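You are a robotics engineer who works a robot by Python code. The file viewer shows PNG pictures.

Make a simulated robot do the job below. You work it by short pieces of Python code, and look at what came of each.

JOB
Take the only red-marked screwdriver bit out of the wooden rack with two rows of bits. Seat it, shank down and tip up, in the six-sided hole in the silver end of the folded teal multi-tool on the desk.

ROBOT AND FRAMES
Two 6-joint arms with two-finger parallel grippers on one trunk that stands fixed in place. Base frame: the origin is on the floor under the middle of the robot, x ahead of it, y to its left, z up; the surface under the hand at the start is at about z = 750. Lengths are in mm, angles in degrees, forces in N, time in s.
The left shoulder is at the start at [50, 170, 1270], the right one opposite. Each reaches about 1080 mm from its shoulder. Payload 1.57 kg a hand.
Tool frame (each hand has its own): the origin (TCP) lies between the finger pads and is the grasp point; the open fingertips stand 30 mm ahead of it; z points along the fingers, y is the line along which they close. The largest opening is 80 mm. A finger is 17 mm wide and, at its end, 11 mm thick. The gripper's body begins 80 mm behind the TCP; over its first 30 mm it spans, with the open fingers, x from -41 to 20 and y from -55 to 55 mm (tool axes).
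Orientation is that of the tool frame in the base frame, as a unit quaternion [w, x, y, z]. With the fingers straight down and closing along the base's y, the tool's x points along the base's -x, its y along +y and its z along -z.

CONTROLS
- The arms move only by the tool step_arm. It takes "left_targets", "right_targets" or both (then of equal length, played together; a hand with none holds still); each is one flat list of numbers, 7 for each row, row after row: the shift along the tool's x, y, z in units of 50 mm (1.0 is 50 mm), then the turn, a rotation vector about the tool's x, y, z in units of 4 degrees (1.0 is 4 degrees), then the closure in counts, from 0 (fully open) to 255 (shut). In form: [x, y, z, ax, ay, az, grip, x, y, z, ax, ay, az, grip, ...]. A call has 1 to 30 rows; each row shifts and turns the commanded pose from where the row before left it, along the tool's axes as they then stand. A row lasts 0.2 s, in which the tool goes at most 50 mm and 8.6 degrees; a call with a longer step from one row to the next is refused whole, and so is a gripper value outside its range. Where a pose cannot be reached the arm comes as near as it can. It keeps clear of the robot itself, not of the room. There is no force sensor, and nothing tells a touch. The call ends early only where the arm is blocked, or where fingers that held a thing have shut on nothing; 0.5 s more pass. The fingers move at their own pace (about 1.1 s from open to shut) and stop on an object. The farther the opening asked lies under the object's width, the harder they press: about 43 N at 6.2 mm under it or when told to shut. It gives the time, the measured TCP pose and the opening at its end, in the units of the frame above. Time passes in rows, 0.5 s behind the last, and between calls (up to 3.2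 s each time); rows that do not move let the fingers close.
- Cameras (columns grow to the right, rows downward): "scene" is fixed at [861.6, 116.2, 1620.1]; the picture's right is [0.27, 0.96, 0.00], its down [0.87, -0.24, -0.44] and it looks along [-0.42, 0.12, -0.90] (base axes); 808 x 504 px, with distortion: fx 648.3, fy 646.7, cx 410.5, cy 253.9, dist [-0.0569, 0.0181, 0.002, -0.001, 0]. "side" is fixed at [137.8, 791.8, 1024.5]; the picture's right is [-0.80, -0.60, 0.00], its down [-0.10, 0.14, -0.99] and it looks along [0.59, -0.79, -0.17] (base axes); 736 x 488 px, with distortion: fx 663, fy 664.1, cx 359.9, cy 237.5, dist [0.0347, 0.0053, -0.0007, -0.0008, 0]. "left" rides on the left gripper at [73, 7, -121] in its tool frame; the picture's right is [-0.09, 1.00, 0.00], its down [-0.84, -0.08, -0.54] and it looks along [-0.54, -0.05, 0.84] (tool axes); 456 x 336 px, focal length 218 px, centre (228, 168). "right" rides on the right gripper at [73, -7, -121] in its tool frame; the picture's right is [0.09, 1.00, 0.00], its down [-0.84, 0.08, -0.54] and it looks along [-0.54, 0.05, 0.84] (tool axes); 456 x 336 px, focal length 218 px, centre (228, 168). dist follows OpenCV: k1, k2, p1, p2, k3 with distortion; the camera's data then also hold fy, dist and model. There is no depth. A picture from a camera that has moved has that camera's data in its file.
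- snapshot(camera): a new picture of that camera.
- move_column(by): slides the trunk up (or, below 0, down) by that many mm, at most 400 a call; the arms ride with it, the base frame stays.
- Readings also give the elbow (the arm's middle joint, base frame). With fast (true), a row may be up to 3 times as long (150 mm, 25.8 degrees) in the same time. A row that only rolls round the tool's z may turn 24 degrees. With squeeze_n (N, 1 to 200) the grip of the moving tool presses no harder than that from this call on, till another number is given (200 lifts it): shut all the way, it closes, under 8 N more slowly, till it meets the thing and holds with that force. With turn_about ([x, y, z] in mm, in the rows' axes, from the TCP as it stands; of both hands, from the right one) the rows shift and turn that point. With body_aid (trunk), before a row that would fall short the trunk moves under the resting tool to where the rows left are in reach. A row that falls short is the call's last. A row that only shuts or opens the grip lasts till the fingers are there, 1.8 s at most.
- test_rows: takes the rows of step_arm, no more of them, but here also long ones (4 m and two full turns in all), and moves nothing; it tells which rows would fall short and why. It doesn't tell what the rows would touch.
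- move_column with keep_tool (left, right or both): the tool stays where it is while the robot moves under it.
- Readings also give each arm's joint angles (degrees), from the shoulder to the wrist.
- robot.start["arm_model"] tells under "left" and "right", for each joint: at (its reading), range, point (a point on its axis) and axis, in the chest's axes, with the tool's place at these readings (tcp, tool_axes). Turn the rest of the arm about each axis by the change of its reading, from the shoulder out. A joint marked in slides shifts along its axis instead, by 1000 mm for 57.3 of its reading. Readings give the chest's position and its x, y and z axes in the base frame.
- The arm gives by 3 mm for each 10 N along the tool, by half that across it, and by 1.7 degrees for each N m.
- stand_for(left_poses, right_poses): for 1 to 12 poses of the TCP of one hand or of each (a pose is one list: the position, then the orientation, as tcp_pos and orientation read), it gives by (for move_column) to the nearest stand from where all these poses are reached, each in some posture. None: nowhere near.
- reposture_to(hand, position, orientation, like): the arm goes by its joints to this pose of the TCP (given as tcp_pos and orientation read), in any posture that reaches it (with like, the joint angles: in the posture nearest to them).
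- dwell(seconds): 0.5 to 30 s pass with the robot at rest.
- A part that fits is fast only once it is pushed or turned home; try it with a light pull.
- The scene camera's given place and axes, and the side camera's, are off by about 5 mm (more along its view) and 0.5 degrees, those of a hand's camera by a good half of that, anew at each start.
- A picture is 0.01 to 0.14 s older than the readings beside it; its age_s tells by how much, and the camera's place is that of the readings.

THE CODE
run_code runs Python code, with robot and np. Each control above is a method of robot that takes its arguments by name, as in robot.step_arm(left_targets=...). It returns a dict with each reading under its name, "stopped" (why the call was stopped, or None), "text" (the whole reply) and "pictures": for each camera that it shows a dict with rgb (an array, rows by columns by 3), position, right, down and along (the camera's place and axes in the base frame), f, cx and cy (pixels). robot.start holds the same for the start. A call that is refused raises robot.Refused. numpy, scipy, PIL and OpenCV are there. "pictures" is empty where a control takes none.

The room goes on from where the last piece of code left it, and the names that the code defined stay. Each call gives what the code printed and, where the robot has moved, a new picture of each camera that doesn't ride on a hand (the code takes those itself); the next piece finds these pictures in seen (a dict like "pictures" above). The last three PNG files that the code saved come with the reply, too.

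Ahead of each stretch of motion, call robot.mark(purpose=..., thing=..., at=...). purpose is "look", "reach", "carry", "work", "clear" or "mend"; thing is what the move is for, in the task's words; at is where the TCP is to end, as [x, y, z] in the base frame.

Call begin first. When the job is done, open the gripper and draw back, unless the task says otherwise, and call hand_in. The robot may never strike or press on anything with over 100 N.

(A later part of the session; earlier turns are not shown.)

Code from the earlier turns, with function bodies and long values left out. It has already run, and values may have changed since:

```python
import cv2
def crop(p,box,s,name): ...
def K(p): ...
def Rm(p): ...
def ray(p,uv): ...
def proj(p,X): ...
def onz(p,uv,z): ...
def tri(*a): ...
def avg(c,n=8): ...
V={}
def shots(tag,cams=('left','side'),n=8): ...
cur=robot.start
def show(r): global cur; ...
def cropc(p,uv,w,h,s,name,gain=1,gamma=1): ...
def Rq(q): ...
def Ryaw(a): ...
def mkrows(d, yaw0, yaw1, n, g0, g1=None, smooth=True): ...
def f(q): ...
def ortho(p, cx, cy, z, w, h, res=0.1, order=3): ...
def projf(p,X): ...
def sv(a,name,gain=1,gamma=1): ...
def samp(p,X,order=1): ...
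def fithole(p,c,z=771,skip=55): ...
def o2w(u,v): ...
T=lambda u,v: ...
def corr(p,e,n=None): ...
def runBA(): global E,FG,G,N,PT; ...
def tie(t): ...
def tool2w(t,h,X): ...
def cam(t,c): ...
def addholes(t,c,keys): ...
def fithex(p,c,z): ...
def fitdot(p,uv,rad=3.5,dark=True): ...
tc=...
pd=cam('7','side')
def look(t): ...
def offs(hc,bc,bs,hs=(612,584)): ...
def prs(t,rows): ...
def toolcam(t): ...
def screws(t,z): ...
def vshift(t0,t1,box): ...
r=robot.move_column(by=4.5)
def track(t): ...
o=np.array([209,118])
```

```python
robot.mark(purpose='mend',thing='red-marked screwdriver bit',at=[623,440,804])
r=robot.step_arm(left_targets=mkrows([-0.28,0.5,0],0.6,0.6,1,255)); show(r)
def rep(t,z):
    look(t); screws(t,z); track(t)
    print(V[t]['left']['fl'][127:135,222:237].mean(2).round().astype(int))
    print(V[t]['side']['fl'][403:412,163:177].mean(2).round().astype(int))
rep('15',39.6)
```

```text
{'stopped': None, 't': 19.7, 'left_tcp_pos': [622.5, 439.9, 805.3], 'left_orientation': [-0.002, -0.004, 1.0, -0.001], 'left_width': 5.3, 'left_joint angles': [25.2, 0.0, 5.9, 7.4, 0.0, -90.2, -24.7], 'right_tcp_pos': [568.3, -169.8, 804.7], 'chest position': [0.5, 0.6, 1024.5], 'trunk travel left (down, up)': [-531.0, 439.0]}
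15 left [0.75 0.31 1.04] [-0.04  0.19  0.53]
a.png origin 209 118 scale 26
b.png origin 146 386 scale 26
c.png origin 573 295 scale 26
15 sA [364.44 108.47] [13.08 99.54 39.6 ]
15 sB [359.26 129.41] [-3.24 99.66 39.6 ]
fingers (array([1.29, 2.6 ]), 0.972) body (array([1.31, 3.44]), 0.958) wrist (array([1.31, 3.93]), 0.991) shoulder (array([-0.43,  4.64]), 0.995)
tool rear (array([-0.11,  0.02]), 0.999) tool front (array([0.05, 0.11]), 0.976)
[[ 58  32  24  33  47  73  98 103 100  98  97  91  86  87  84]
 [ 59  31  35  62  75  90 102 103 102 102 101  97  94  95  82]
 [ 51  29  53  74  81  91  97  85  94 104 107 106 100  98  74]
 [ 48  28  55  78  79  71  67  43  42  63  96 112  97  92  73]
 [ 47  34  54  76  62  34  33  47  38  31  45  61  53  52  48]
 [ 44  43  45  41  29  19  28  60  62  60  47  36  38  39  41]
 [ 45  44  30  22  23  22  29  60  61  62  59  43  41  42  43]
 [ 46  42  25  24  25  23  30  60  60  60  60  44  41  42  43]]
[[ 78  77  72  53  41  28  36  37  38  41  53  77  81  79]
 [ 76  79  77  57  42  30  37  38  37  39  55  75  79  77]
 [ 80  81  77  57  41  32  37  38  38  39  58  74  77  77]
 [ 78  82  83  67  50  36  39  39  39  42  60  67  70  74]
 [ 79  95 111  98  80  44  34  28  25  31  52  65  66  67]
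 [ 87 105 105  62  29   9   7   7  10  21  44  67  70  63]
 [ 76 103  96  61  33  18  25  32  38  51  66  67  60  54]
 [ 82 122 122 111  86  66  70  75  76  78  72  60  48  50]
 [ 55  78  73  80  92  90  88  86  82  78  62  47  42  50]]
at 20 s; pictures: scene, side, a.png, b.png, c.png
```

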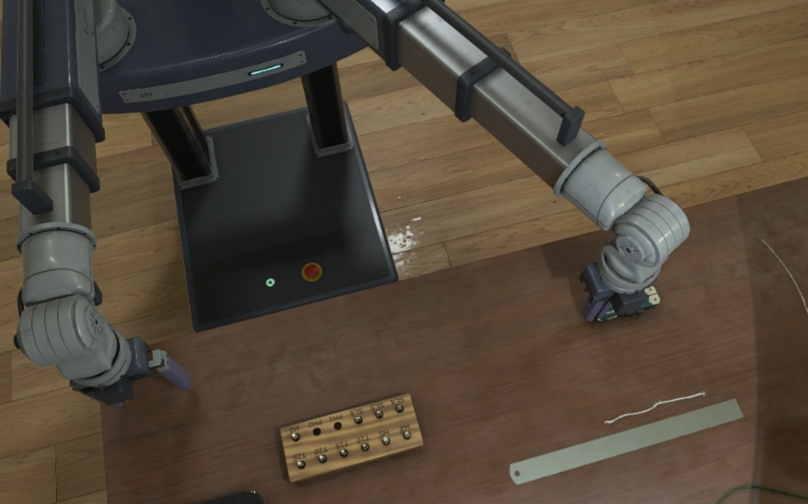

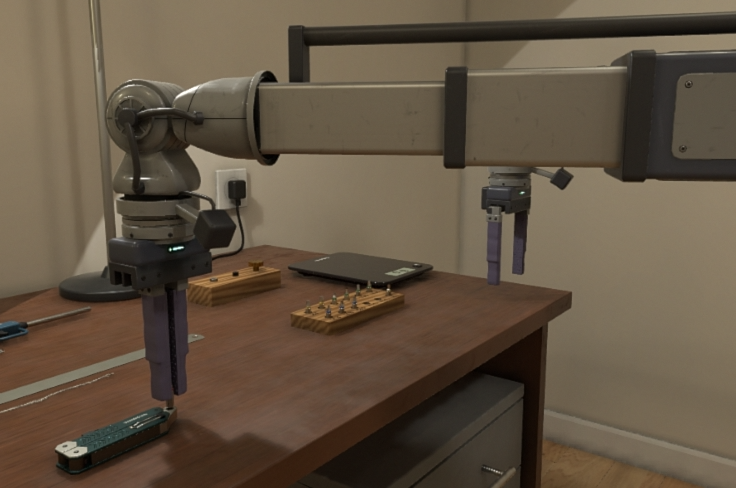

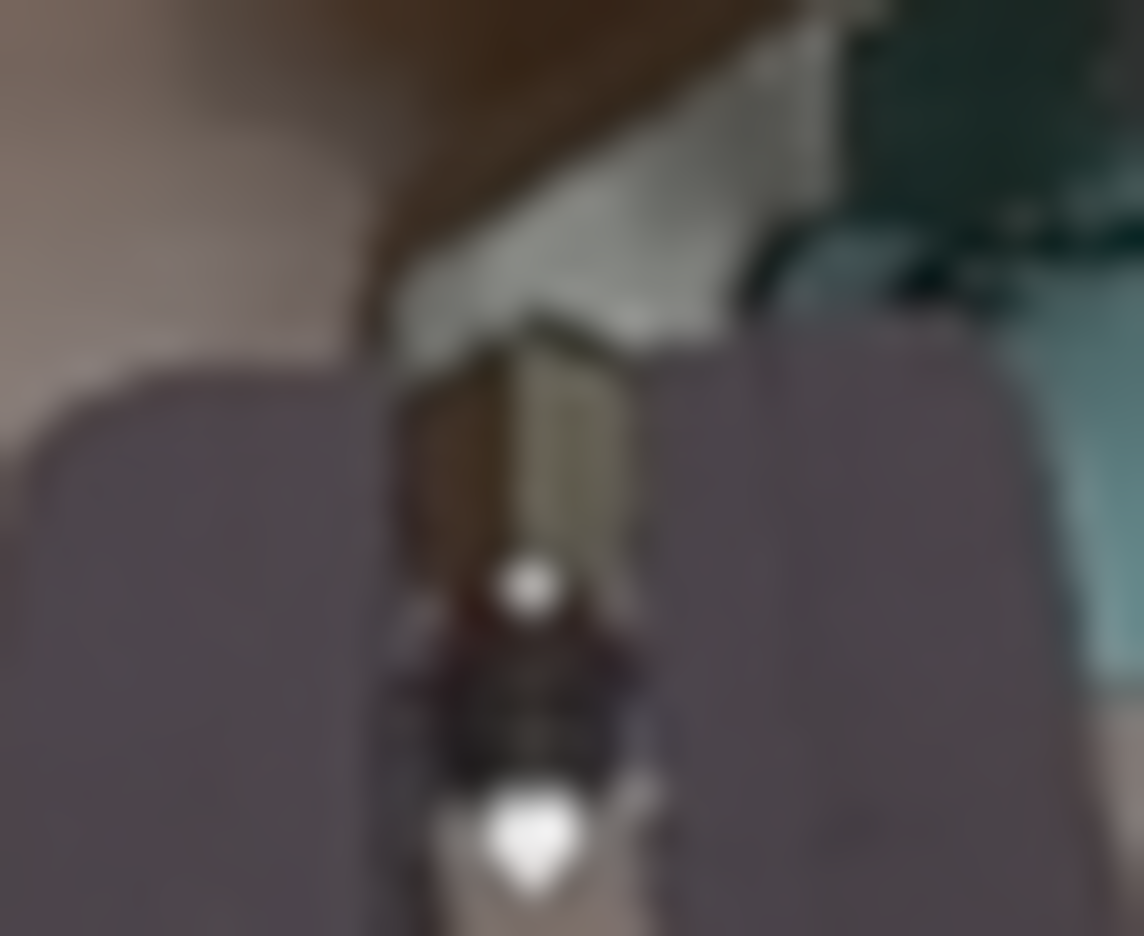

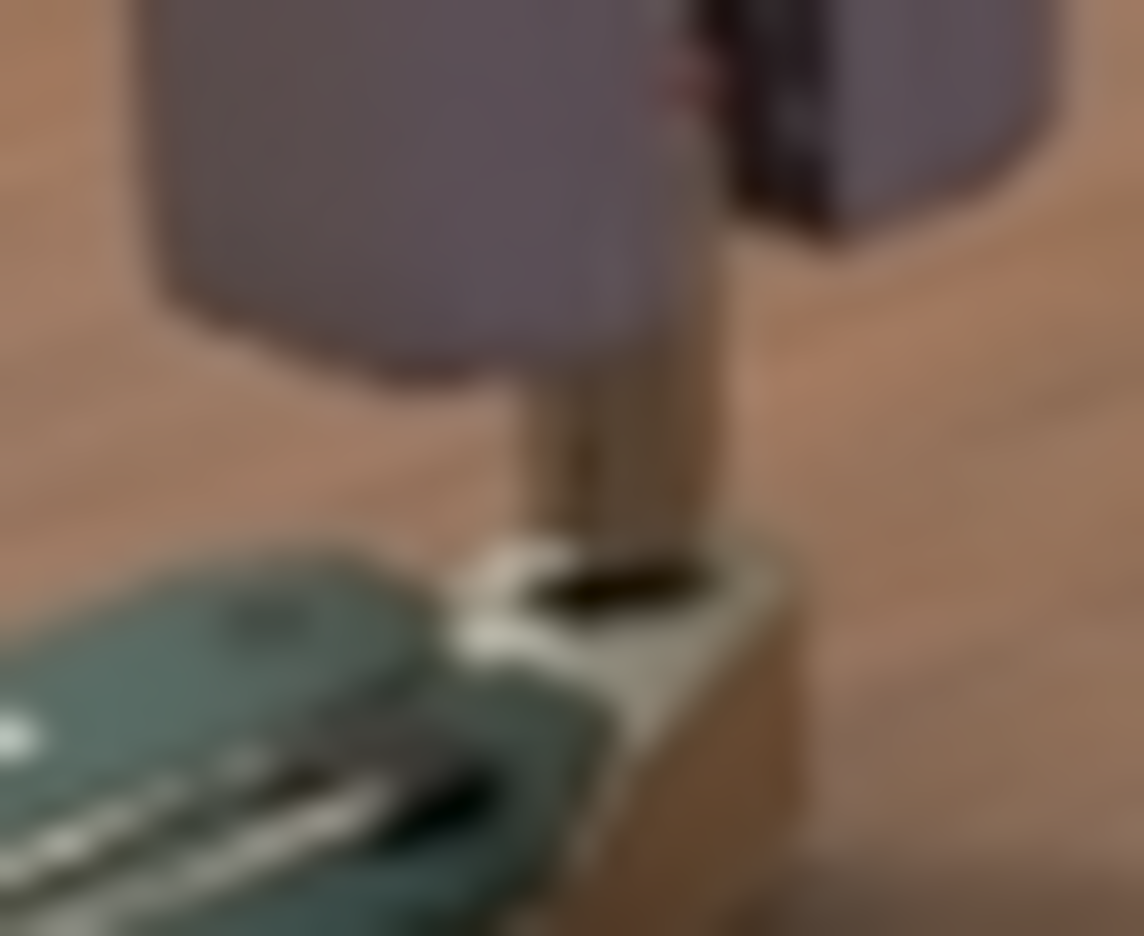

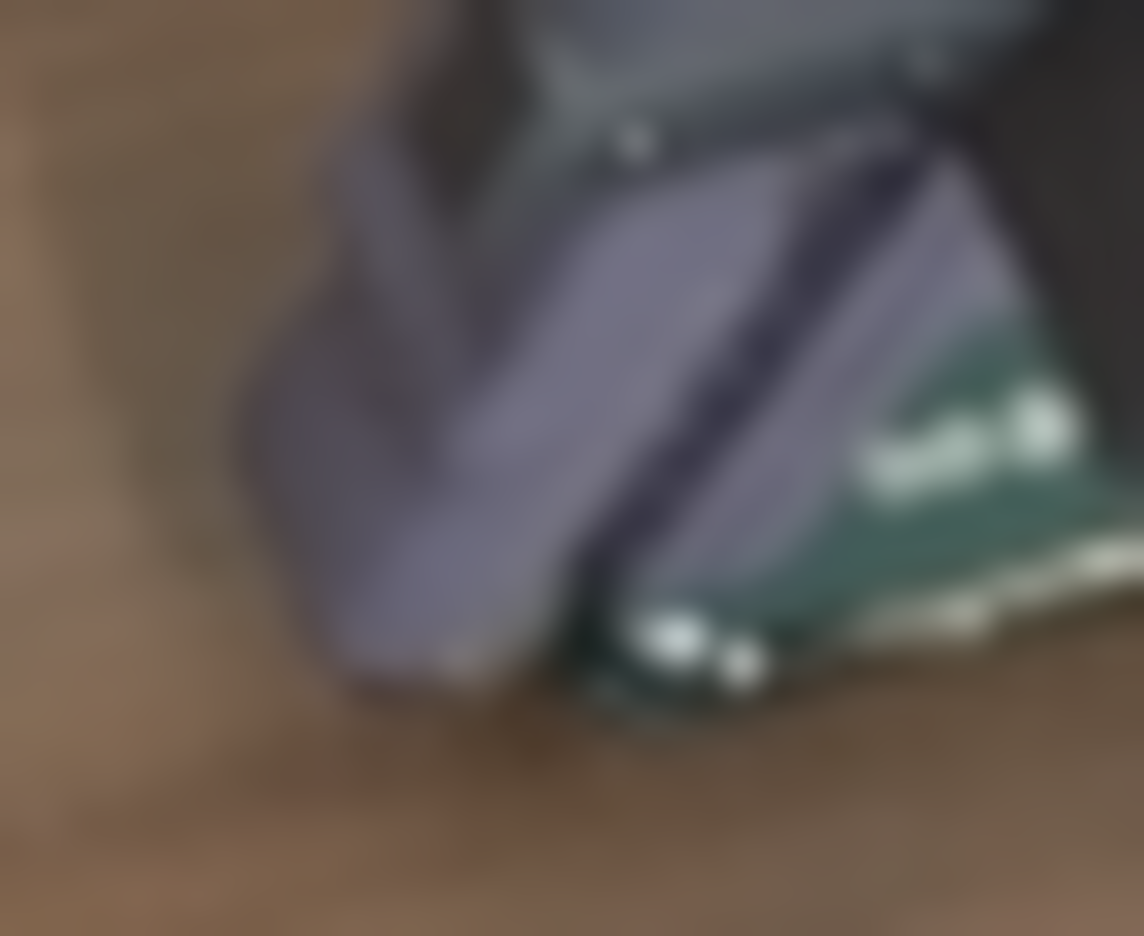

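```python
r=robot.dwell(seconds=1); show(r)
rep('16',39.6)
```

```text
{'stopped': None, 't': 20.7, 'left_tcp_pos': [622.5, 439.9, 805.2], 'left_orientation': [-0.002, -0.004, 1.0, -0.001], 'left_width': 5.3, 'left_joint angles': [25.2, 0.0, 5.9, 7.4, 0.0, -90.2, -24.7], 'right_tcp_pos': [568.4, -169.9, 804.6], 'chest position': [0.5, 0.6, 1024.4], 'trunk travel left (down, up)': [-531.0, 439.0]}
16 left [0.66 0.4  1.05] [-0.04  0.2   0.53]
a.png origin 209 118 scale 26
b.png origin 146 386 scale 26
c.png origin 573 295 scale 26
16 sA [363.9  108.67] [12.96 99.19 39.6 ]
16 sB [358.72 129.56] [-3.33 99.27 39.6 ]
fingers (array([1.27, 2.55]), 0.973) body (array([1.34, 3.35]), 0.961) wrist (array([1.31, 3.77]), 0.989) shoulder (array([-0.37,  4.48]), 0.994)
tool rear (array([-0.11,  0.  ]), 0.999) tool front (array([0.05, 0.12]), 0.976)
[[ 58  32  24  36  57  85 109 112 109 106 104  97  93  92  91]
 [ 50  28  40  70  94 107 115 113 110 109 108 104 101 101  90]
 [ 43  30  62  83  95 108 109  99 104 112 116 114 109 105  69]
 [ 43  28  61  87  92  92  74  49  52  83 109 116 104 100  66]
 [ 46  35  58  84  69  44  36  49  42  42  51  60  56  55  46]
 [ 45  44  47  46  32  21  31  65  69  67  52  36  38  40  43]
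 [ 46  44  29  23  25  24  33  66  68  69  67  46  42  43  44]
 [ 47  43  26  27  27  24  33  66  66  67  66  46  41  43  43]]
[[ 78  77  72  51  41  29  36  37  38  41  53  77  80  79]
 [ 76  78  76  55  41  30  37  38  37  39  54  75  79  77]
 [ 80  82  77  56  40  33  37  38  38  40  59  74  77  77]
 [ 79  81  84  67  49  38  39  39  38  43  61  68  70  73]
 [ 79  94 111  98  80  47  36  28  25  33  54  66  67  67]
 [ 87 104 105  61  29  11   7   7  10  21  45  67  71  63]
 [ 76 103  96  60  33  18  25  33  39  51  67  68  60  54]
 [ 82 122 122 111  85  66  70  75  77  77  73  60  48  50]
 [ 55  78  73  80  91  89  87  86  82  78  61  47  42  50]]
at 21 s; pictures: scene, side, a.png, b.png, c.png
```

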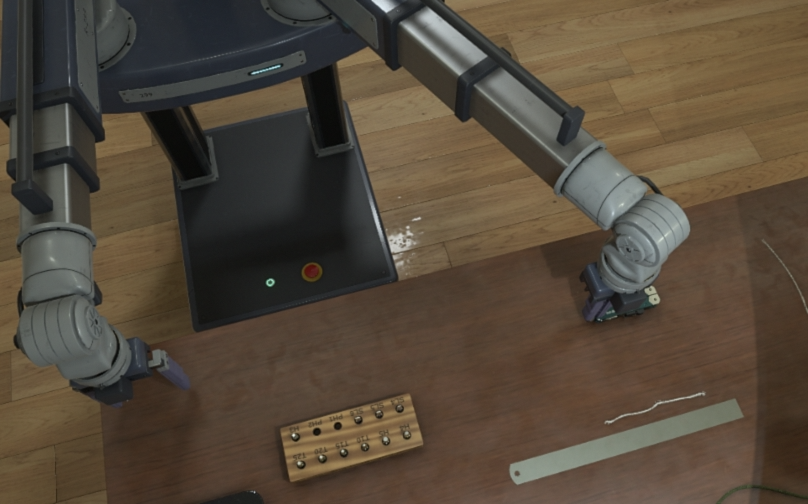

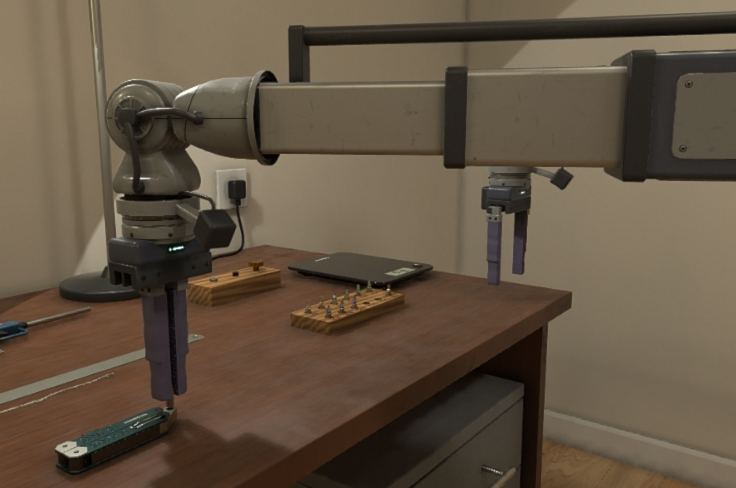

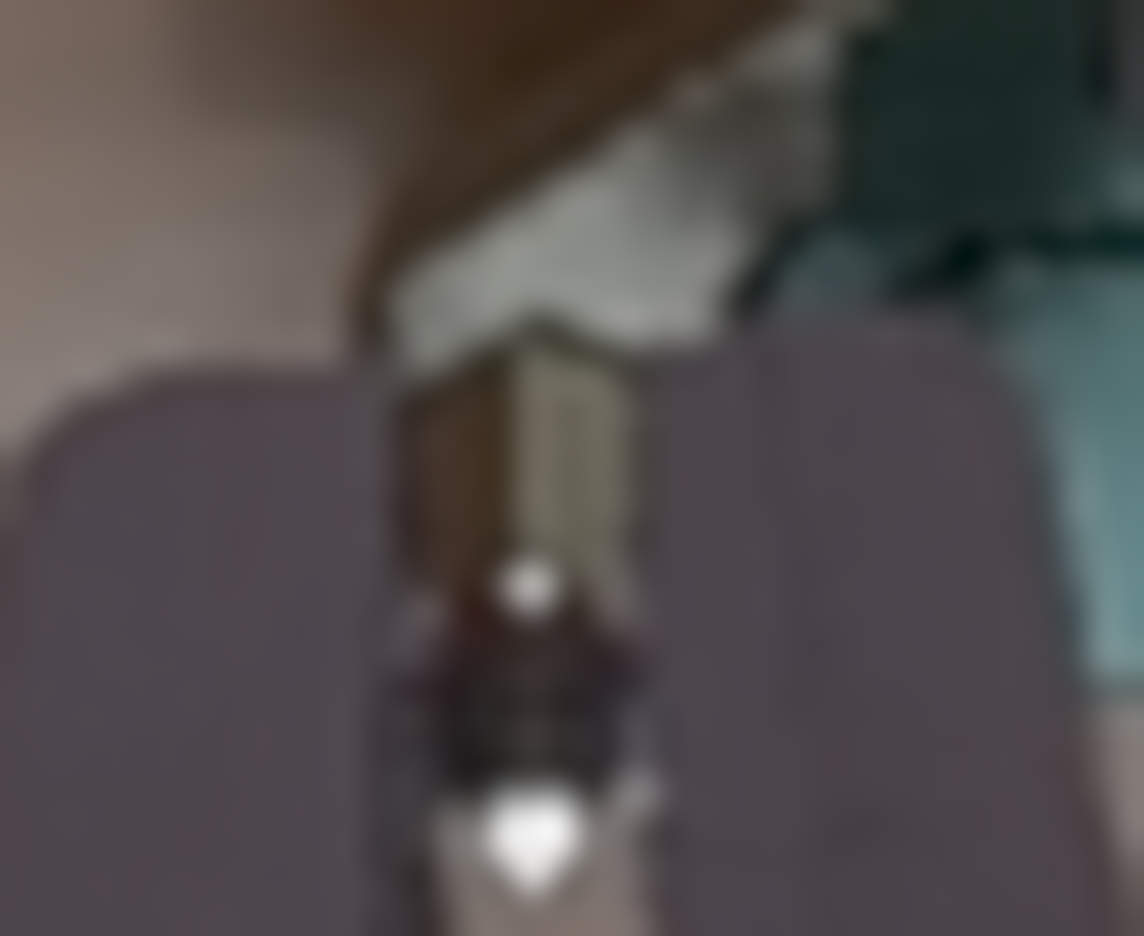

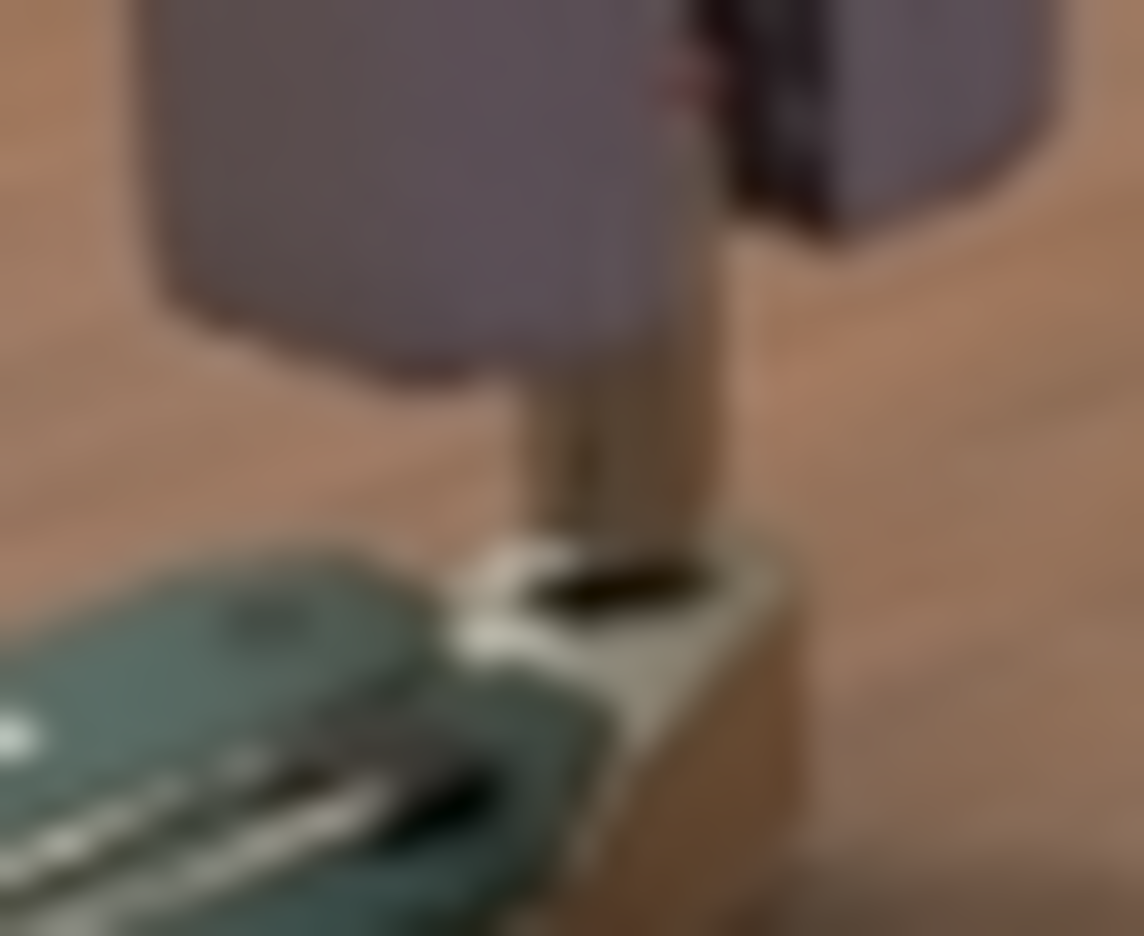

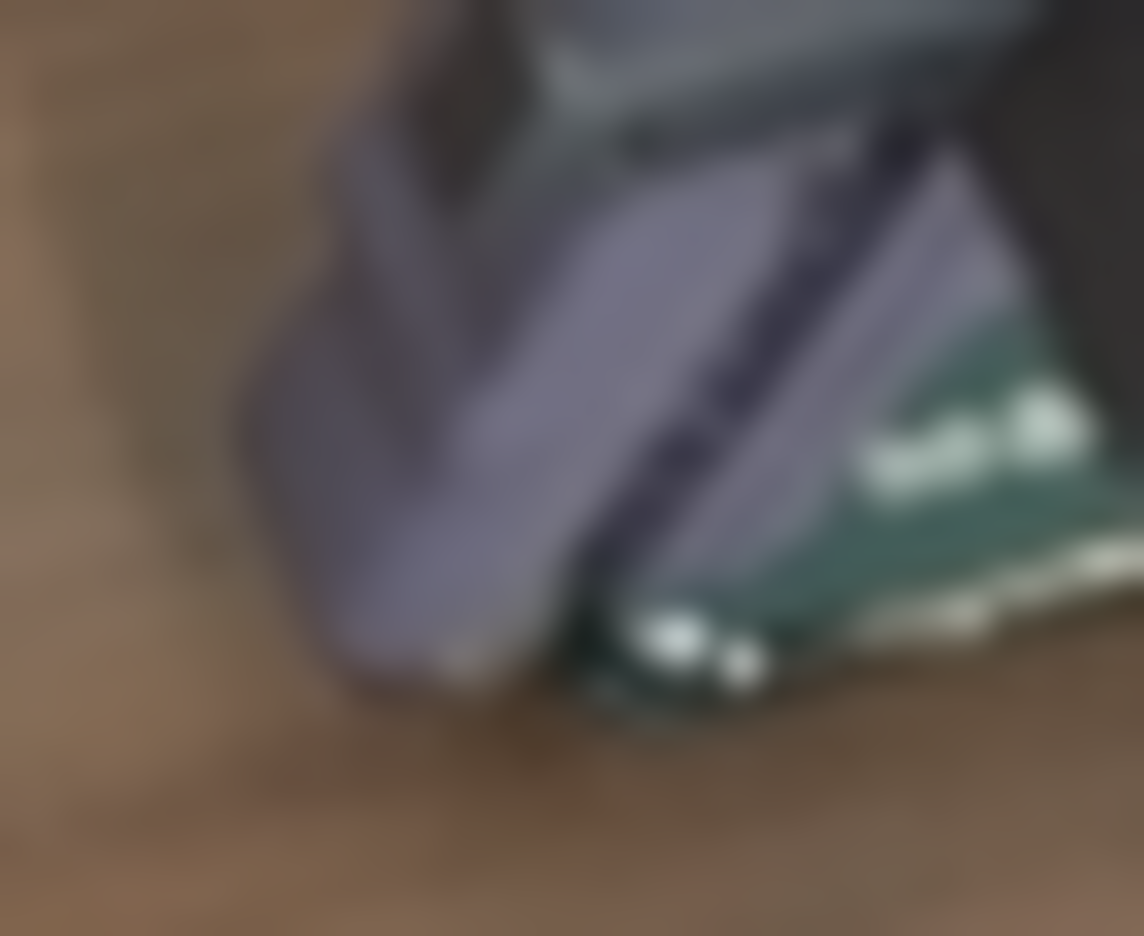

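```python
robot.mark(purpose='mend',thing='red-marked screwdriver bit',at=[623,440,804])
r=robot.step_arm(left_targets=mkrows([0.32,0.32,0],0.6,0.6,1,255))
r=robot.dwell(seconds=1); show(r)
rep('17',39.6)
```

```text
{'stopped': None, 't': 21.9, 'left_tcp_pos': [621.8, 439.2, 803.8], 'left_orientation': [-0.002, -0.004, 1.0, -0.001], 'left_width': 5.3, 'left_joint angles': [25.2, 0.0, 6.0, 7.5, 0.0, -90.2, -24.7], 'right_tcp_pos': [568.3, -169.7, 804.6], 'chest position': [0.5, 0.6, 1024.4], 'trunk travel left (down, up)': [-531.0, 439.0]}
17 left [-0.17 -1.16 -1.48] [-0.04  0.33  0.58]
a.png origin 209 118 scale 26
b.png origin 146 386 scale 26
c.png origin 573 295 scale 26
17 sA [363.38 107.94] [13.55 98.68 39.6 ]
17 sB [358.36 128.76] [-2.64 98.84 39.6 ]
fingers (array([0.29, 2.56]), 0.977) body (array([0.33, 3.36]), 0.962) wrist (array([0.37, 3.77]), 0.992) shoulder (array([-0.35,  4.47]), 0.994)
tool rear (array([-0.11,  0.  ]), 0.999) tool front (array([0.05, 0.12]), 0.976)
[[31 34 47 57 51 53 66 76 74 71 77 76 72 71 40]
 [37 58 41 37 51 54 62 73 77 78 86 84 78 71 31]
 [40 71 34 30 54 43 33 41 65 78 89 89 83 68 28]
 [47 83 44 34 43 19 10 21 27 38 63 82 83 80 45]
 [47 64 48 28 27 11 28 51 40 26 33 47 49 51 43]
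 [44 45 28 17 23 19 29 61 62 60 50 37 39 41 42]
 [45 43 25 20 24 21 28 61 61 61 60 43 41 42 43]
 [45 42 25 24 25 21 29 60 60 59 60 43 41 42 43]]
[[ 76  73  47  35  35  40  40  41  42  49  73  82  80  79]
 [ 75  75  50  34  33  41  42  42  42  48  70  80  79  77]
 [ 79  78  52  32  28  41  44  44  43  50  71  76  76  75]
 [ 78  77  61  42  29  40  45  45  46  56  67  68  70  73]
 [ 78  90  99  79  44  35  31  23  20  30  52  65  67  67]
 [ 88 102 100  56  17   5   5   5   7  18  42  65  69  63]
 [ 76 102  92  58  32  18  24  31  36  48  64  67  60  54]
 [ 81 120 117 106  82  63  67  71  72  74  70  60  48  50]
 [ 55  77  70  76  87  86  84  82  79  75  60  47  42  49]]
at 22 s; pictures: scene, side, a.png, b.png, c.png
```

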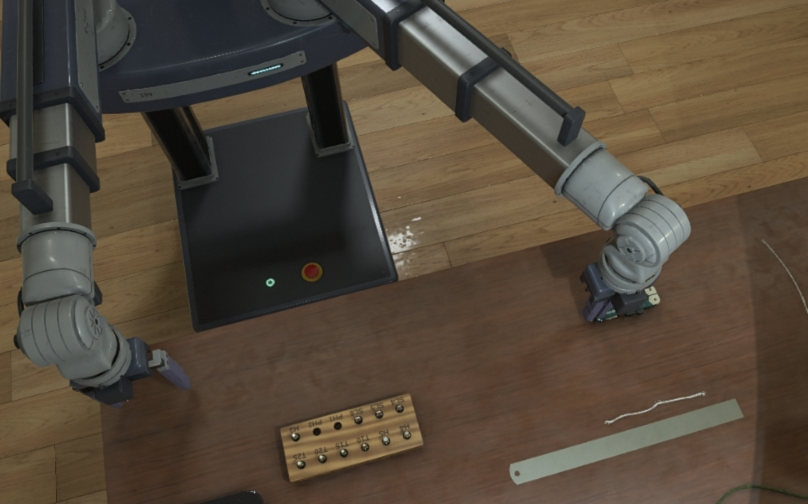

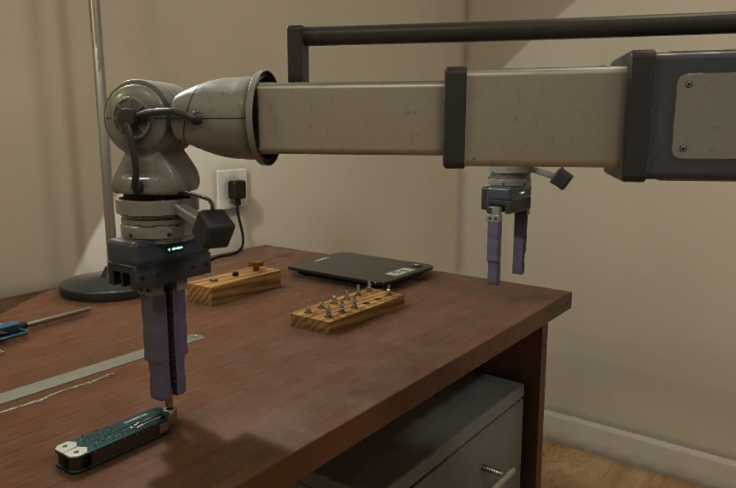

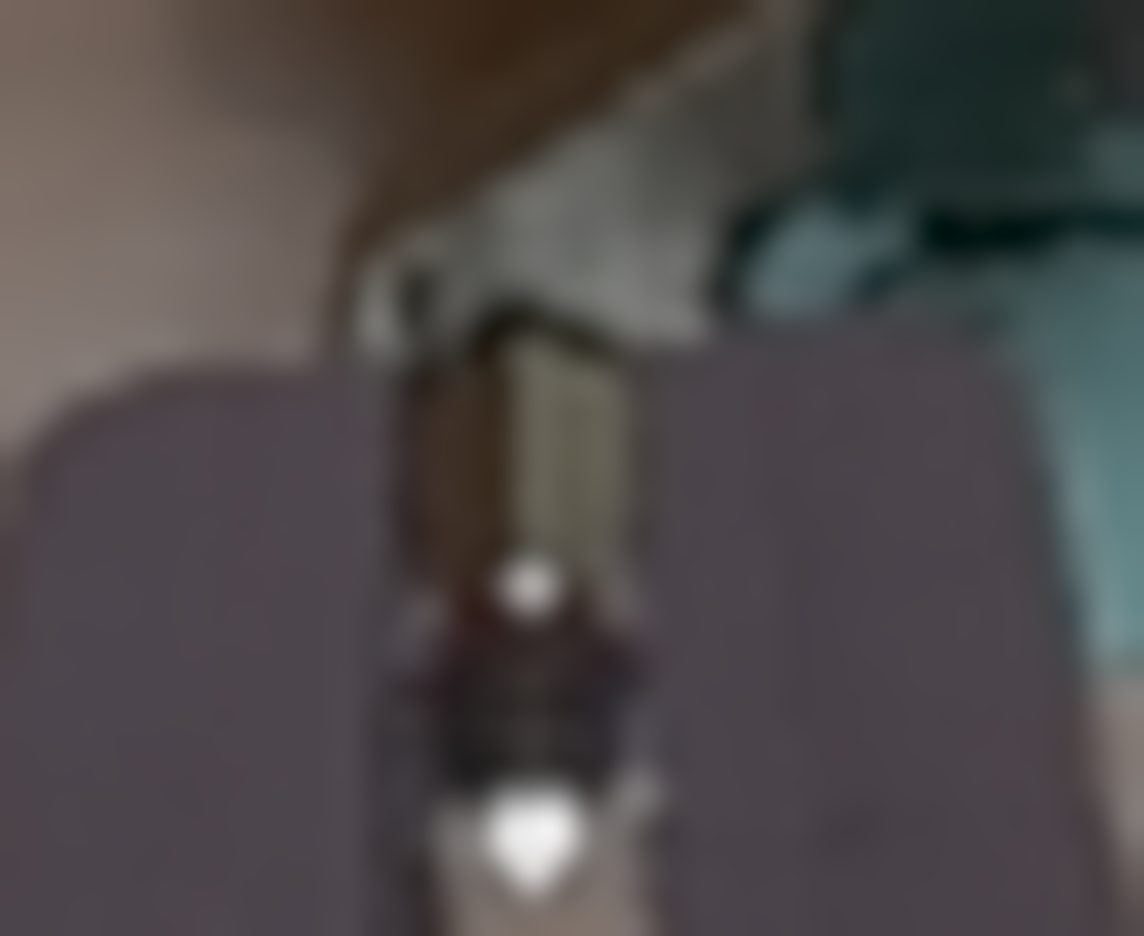

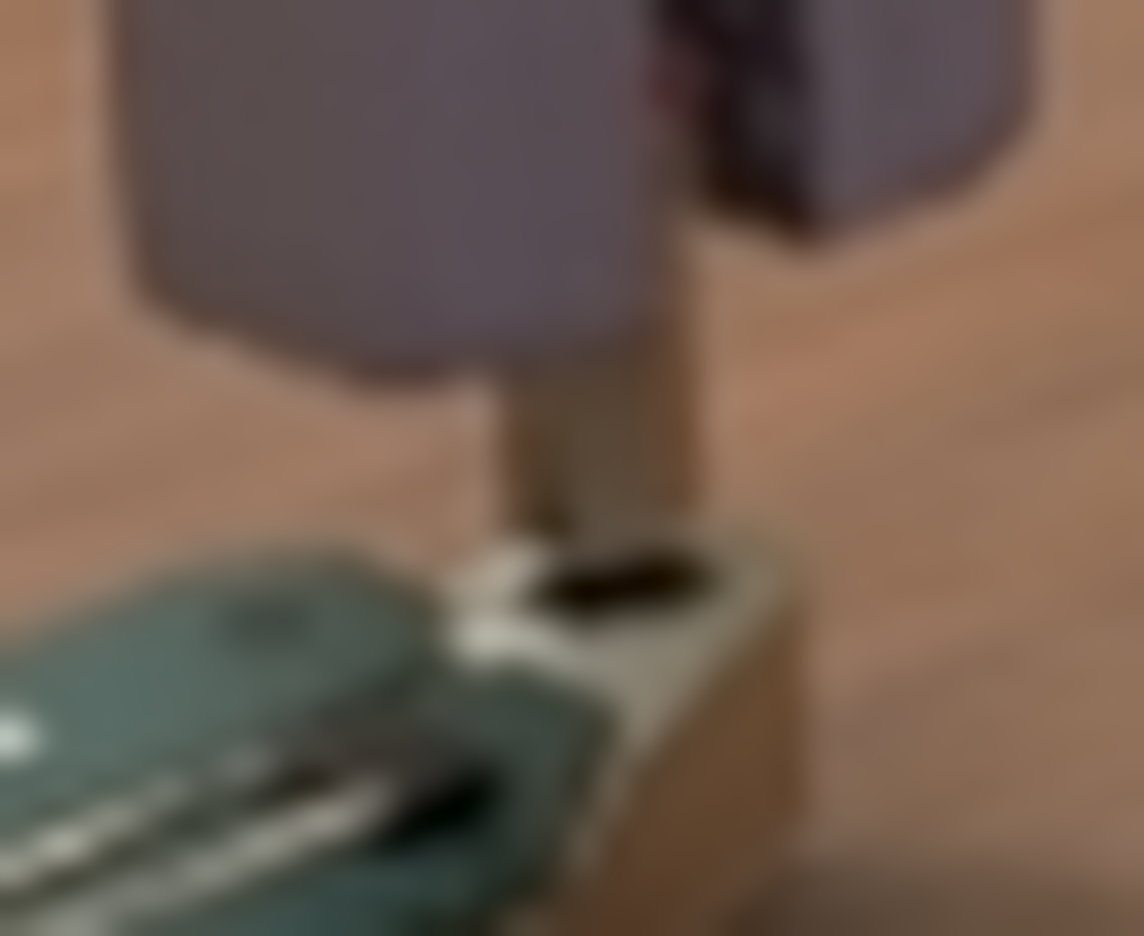

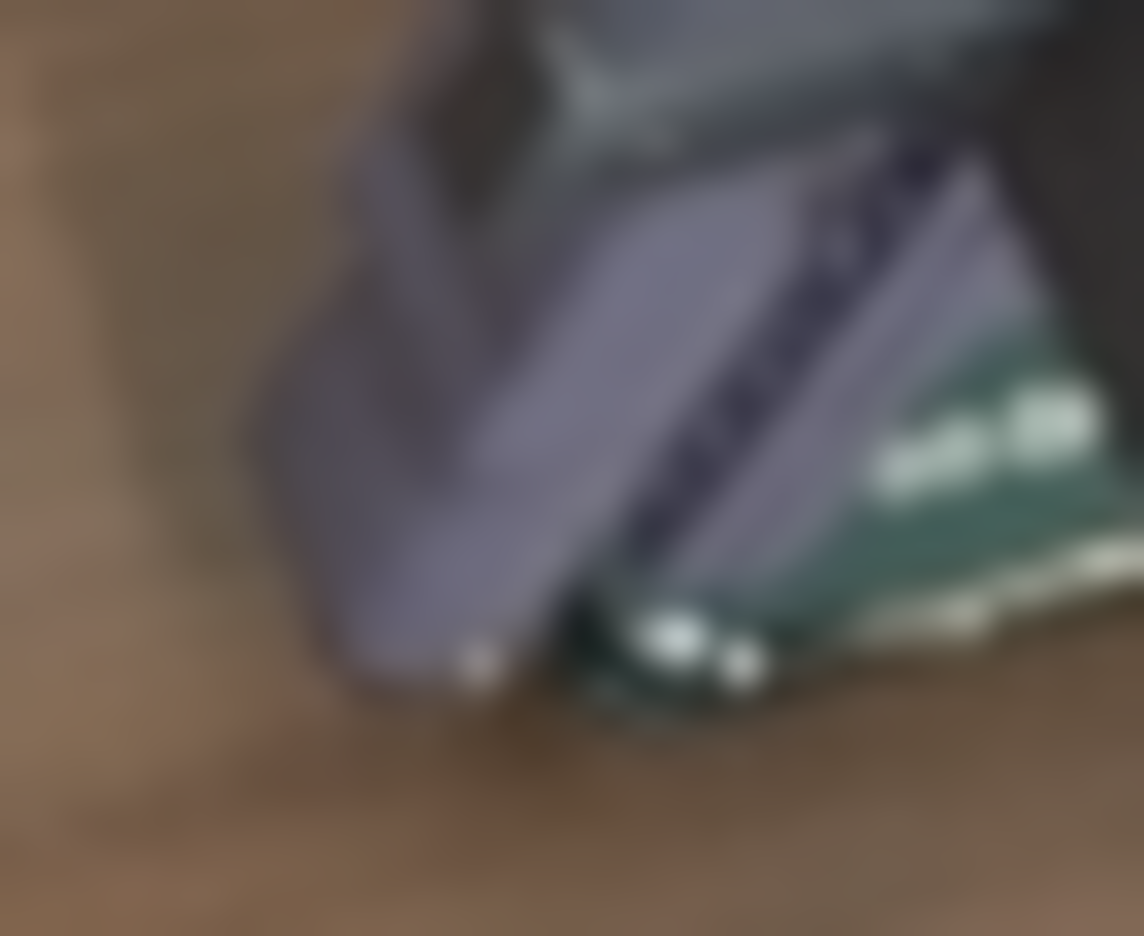

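```python
robot.mark(purpose='work',thing='red-marked screwdriver bit into the six-sided hole',at=[623,440,794])
def quick():
    shots('q',('side',),3)
    f_=vshift('12','q',(120,240,200,285))[0]; t_=vshift('12','q',(52,436,95,462))[0]; print(cur['t'],'body',f_,'rear',t_); return f_,t_
for dz in (-1.4,-1.4):
    cur=robot.move_column(by=dz); f_,t_=quick()
    if t_[1]<-1: break
r=robot.dwell(seconds=0.5); show(r)
rep('18',36.8)
```

```text
22.5 body [0.91 4.24] rear [-0.11  0.02]
23.2 body [0.76 5.77] rear [-0.1  -0.28]
{'stopped': None, 't': 23.7, 'left_tcp_pos': [622.2, 440.4, 801.5], 'left_orientation': [0.0, -0.005, 1.0, -0.001], 'left_width': 5.3, 'left_joint angles': [25.2, 0.0, 5.9, 7.5, 0.1, -90.1, -24.7], 'right_tcp_pos': [569.3, -170.4, 801.3], 'chest position': [0.3, -1.7, 1021.8], 'trunk travel left (down, up)': [-528.0, 442.0]}
18 left [ 0.62  1.36 -2.  ] [-0.19  0.17  0.43]
a.png origin 209 118 scale 26
b.png origin 146 386 scale 26
c.png origin 573 295 scale 26
18 sA [365.95 108.85] [13.75 98.99 36.8 ]
18 sB [360.65 129.88] [-2.39 99.09 36.8 ]
fingers (array([0.84, 5.02]), 0.963) body (array([1.33, 5.95]), 0.937) wrist (array([1.63, 6.76]), 0.988) shoulder (array([0.42, 8.36]), 0.994)
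tool rear (array([-0.05, -0.38]), 0.995) tool front (array([ 0.25, -0.11]), 0.98)
[[41 35 39 41 51 60 82 83 78 77 76 72 67 68 65]
 [40 35 43 53 64 68 84 84 81 79 78 76 72 71 64]
 [38 32 39 53 60 72 81 78 82 81 83 81 75 72 49]
 [40 31 33 53 60 66 55 37 44 68 83 85 73 70 44]
 [41 33 36 47 47 31 23 27 25 32 42 54 47 47 42]
 [44 45 46 30 20 13 19 43 45 43 36 38 40 42 43]
 [45 46 39 22 18 17 23 49 50 50 48 39 42 43 44]
 [46 44 34 22 20 19 25 52 53 52 53 40 42 44 44]]
[[ 64  73  57  27  27  34  35  34  35  41  62  80  80  78]
 [ 77  80  61  27  27  36  37  37  38  42  61  79  79  76]
 [ 80  82  62  26  24  37  40  40  40  43  58  76  76  75]
 [ 79  82  65  27  23  39  43  43  43  45  54  71  72  73]
 [ 79  86  70  28  23  40  44  44  44  45  51  70  70  70]
 [ 86  98  76  32  22  38  45  44  41  39  46  67  70  65]
 [ 68 100  88  57  37  37  44  47  44  49  64  66  60  56]
 [ 66 113 108  94  74  63  65  67  67  69  69  60  49  49]
 [ 41  68  71  80  83  81  80  77  74  71  63  50  43  48]]
at 24 s; pictures: scene, side, a.png, b.png, c.png
```

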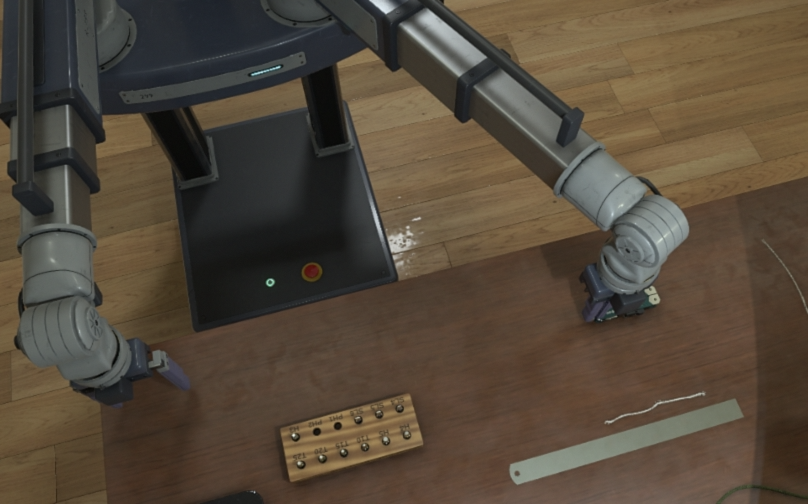

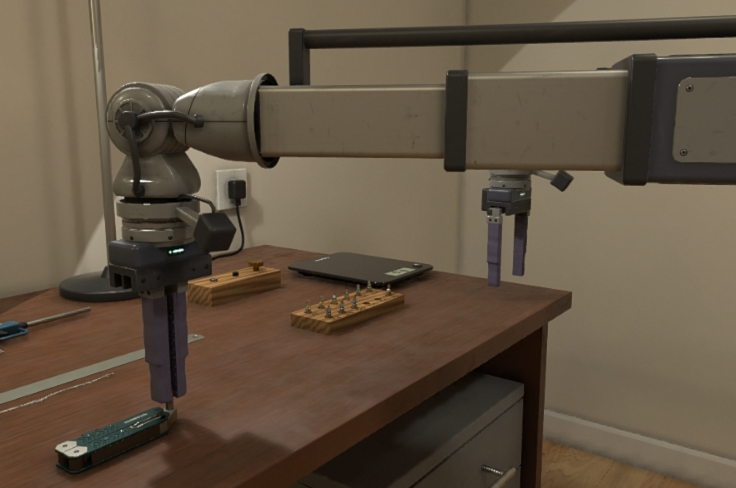

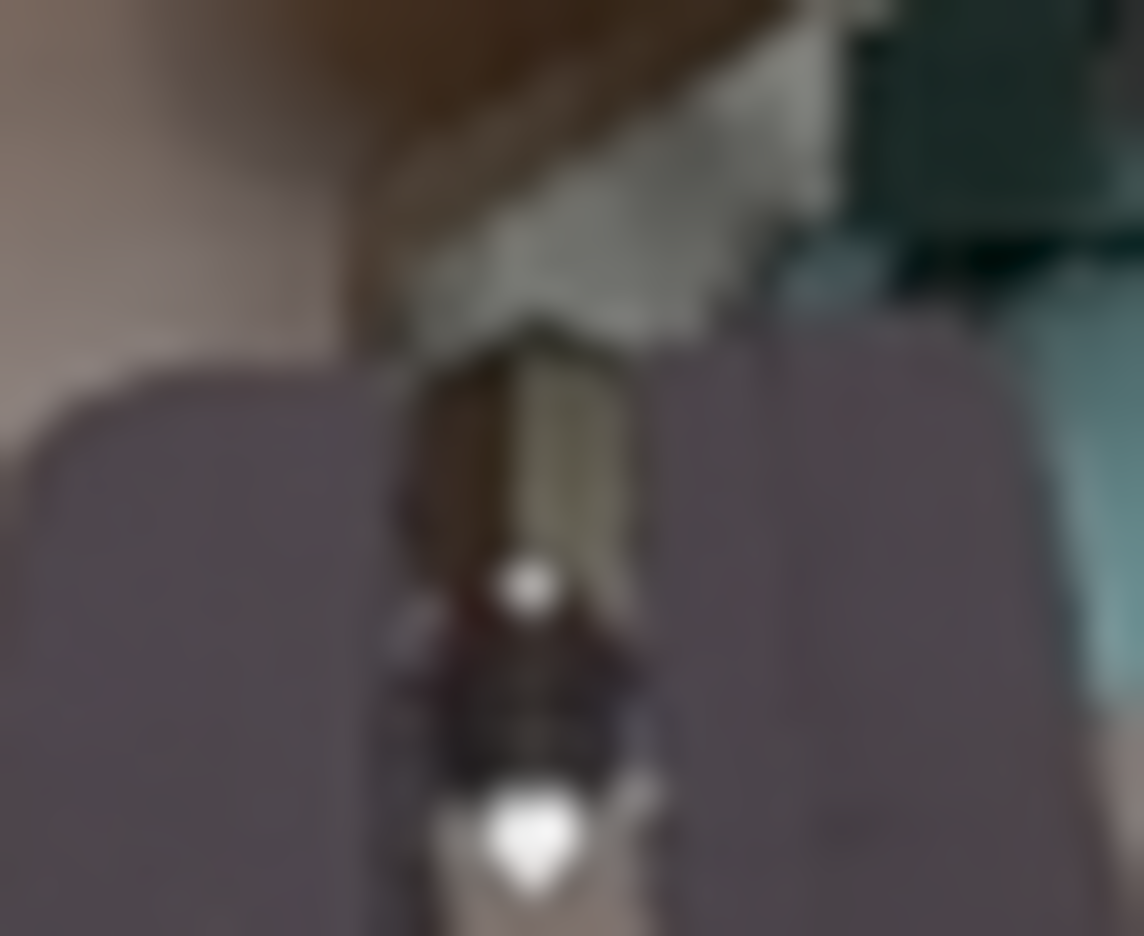

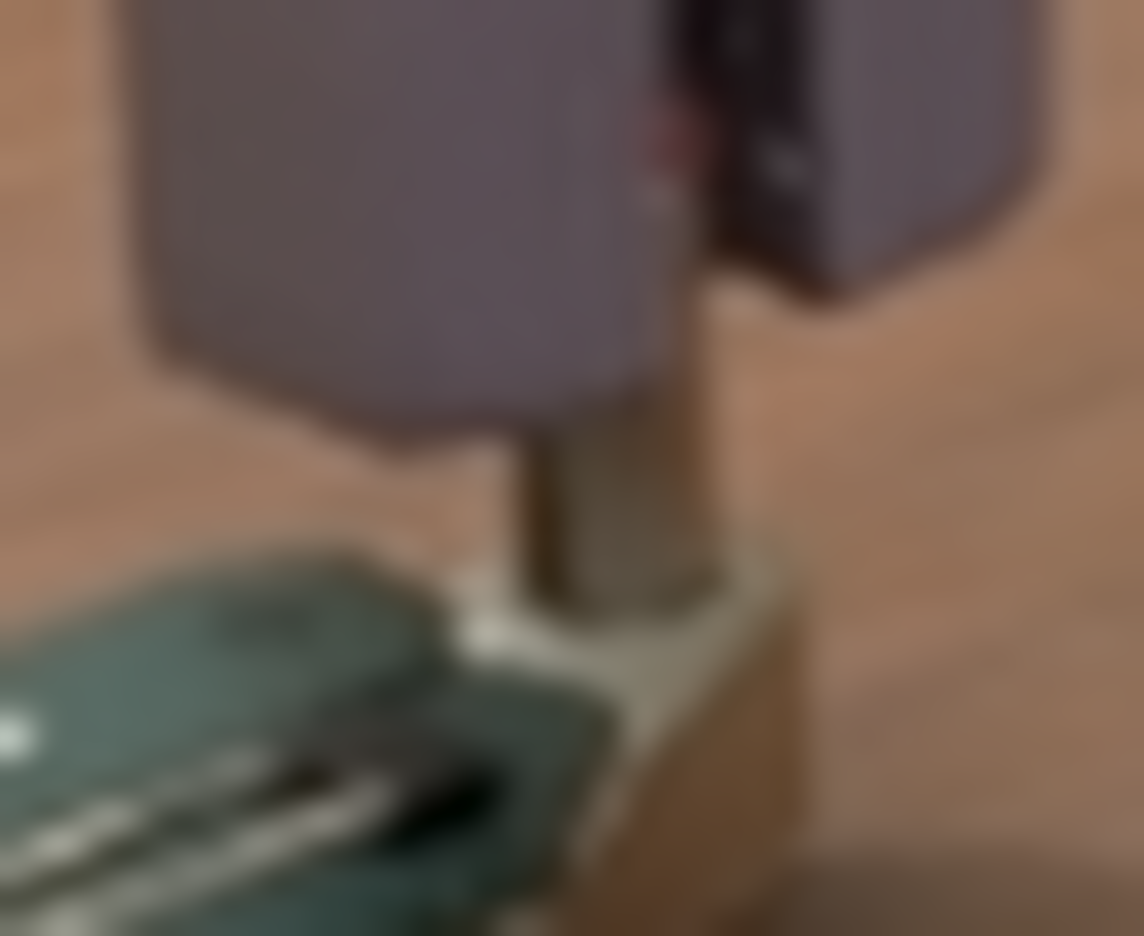

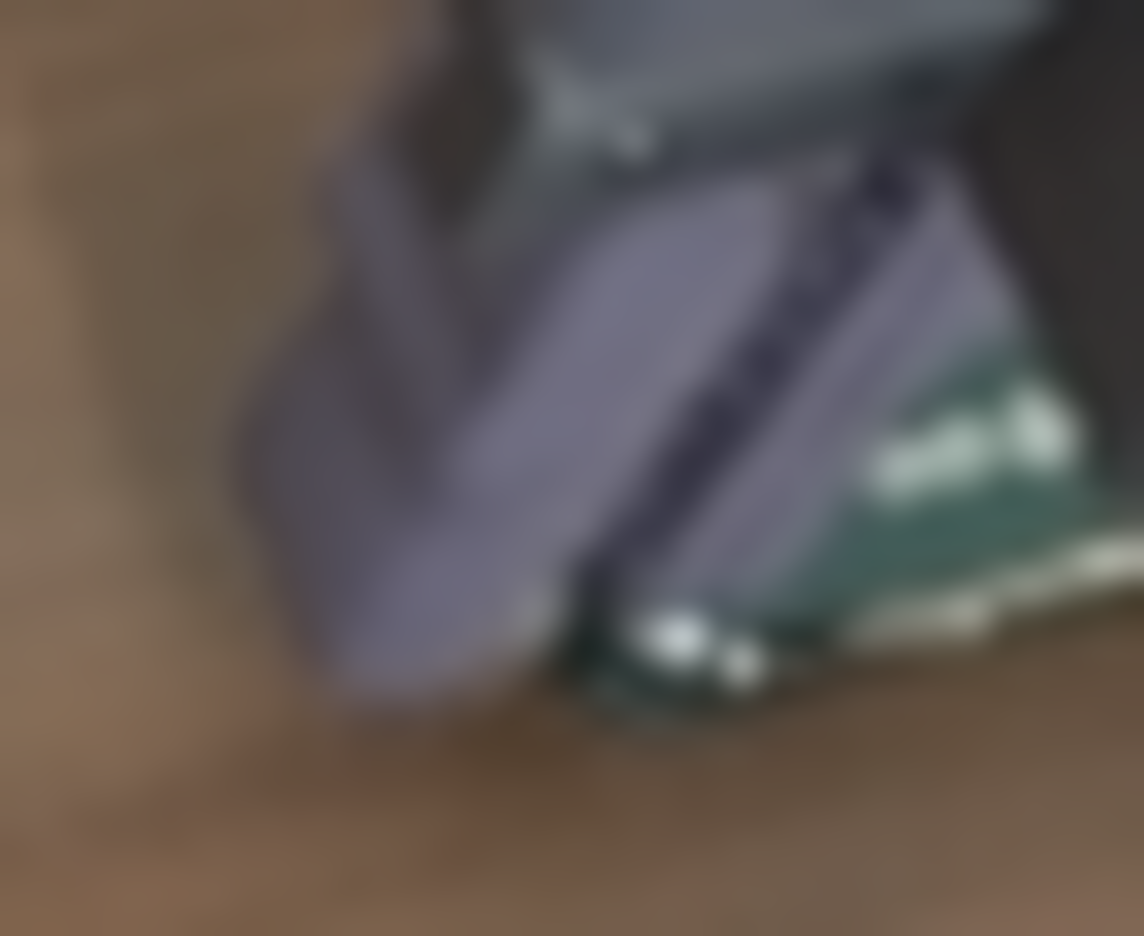

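```python
robot.mark(purpose='mend',thing='red-marked screwdriver bit',at=[622,440,803])
r=robot.move_column(by=1.0)
r=robot.step_arm(left_targets=mkrows([-0.42,-0.2,0],0.6,0.6,2,255))
r=robot.dwell(seconds=1); show(r)
rep('19',37.8)
```

```text
{'stopped': None, 't': 25.7, 'left_tcp_pos': [622.3, 440.5, 801.6], 'left_orientation': [-0.002, -0.004, 1.0, -0.001], 'left_width': 5.3, 'left_joint angles': [25.2, 0.0, 6.0, 7.5, 0.0, -90.2, -24.7], 'right_tcp_pos': [569.5, -170.1, 801.6], 'chest position': [0.6, -1.4, 1022.3], 'trunk travel left (down, up)': [-529.0, 441.0]}
19 left [ 0.79  0.63 -1.52] [-0.11  0.31  0.55]
a.png origin 209 118 scale 26
b.png origin 146 386 scale 26
c.png origin 573 295 scale 26
19 sA [365.68 108.73] [13.48 99.39 37.8 ]
19 sB [360.44 129.76] [-2.75 99.53 37.8 ]
fingers (array([0.71, 4.92]), 0.963) body (array([0.75, 5.75]), 0.944) wrist (array([0.83, 6.6 ]), 0.991) shoulder (array([-0.25,  8.01]), 0.993)
tool rear (array([-0.13, -0.02]), 0.999) tool front (array([0.08, 0.14]), 0.973)
[[42 26 27 34 47 61 77 78 74 73 73 69 65 65 62]
 [38 26 35 49 59 64 78 80 76 76 75 73 69 69 60]
 [35 29 37 49 56 67 73 72 77 78 80 78 71 69 48]
 [38 29 31 49 58 69 54 35 45 70 84 81 70 67 43]
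 [41 32 31 43 48 34 23 27 27 32 42 49 46 46 43]
 [44 43 39 25 21 14 21 44 46 40 36 37 41 42 43]
 [45 44 33 20 17 17 22 47 50 50 53 45 43 43 44]
 [45 43 31 21 20 18 23 49 51 51 53 41 41 42 43]]
[[ 69  76  56  25  24  34  35  34  34  41  64  81  80  78]
 [ 77  80  61  29  25  36  37  37  36  42  62  79  78  76]
 [ 80  82  62  28  25  37  40  40  39  44  60  75  75  74]
 [ 80  81  62  27  24  40  44  43  41  44  56  69  70  72]
 [ 79  85  69  29  23  40  45  44  44  46  52  70  69  69]
 [ 87  92  74  32  22  39  44  45  43  41  44  66  68  64]
 [ 69  94  88  56  36  37  43  47  46  50  64  64  57  54]
 [ 68 110 106  87  71  61  63  66  68  71  69  57  46  47]
 [ 43  67  70  74  79  79  79  75  73  71  59  45  41  46]]
at 26 s; pictures: scene, side, a.png, b.png, c.png
```

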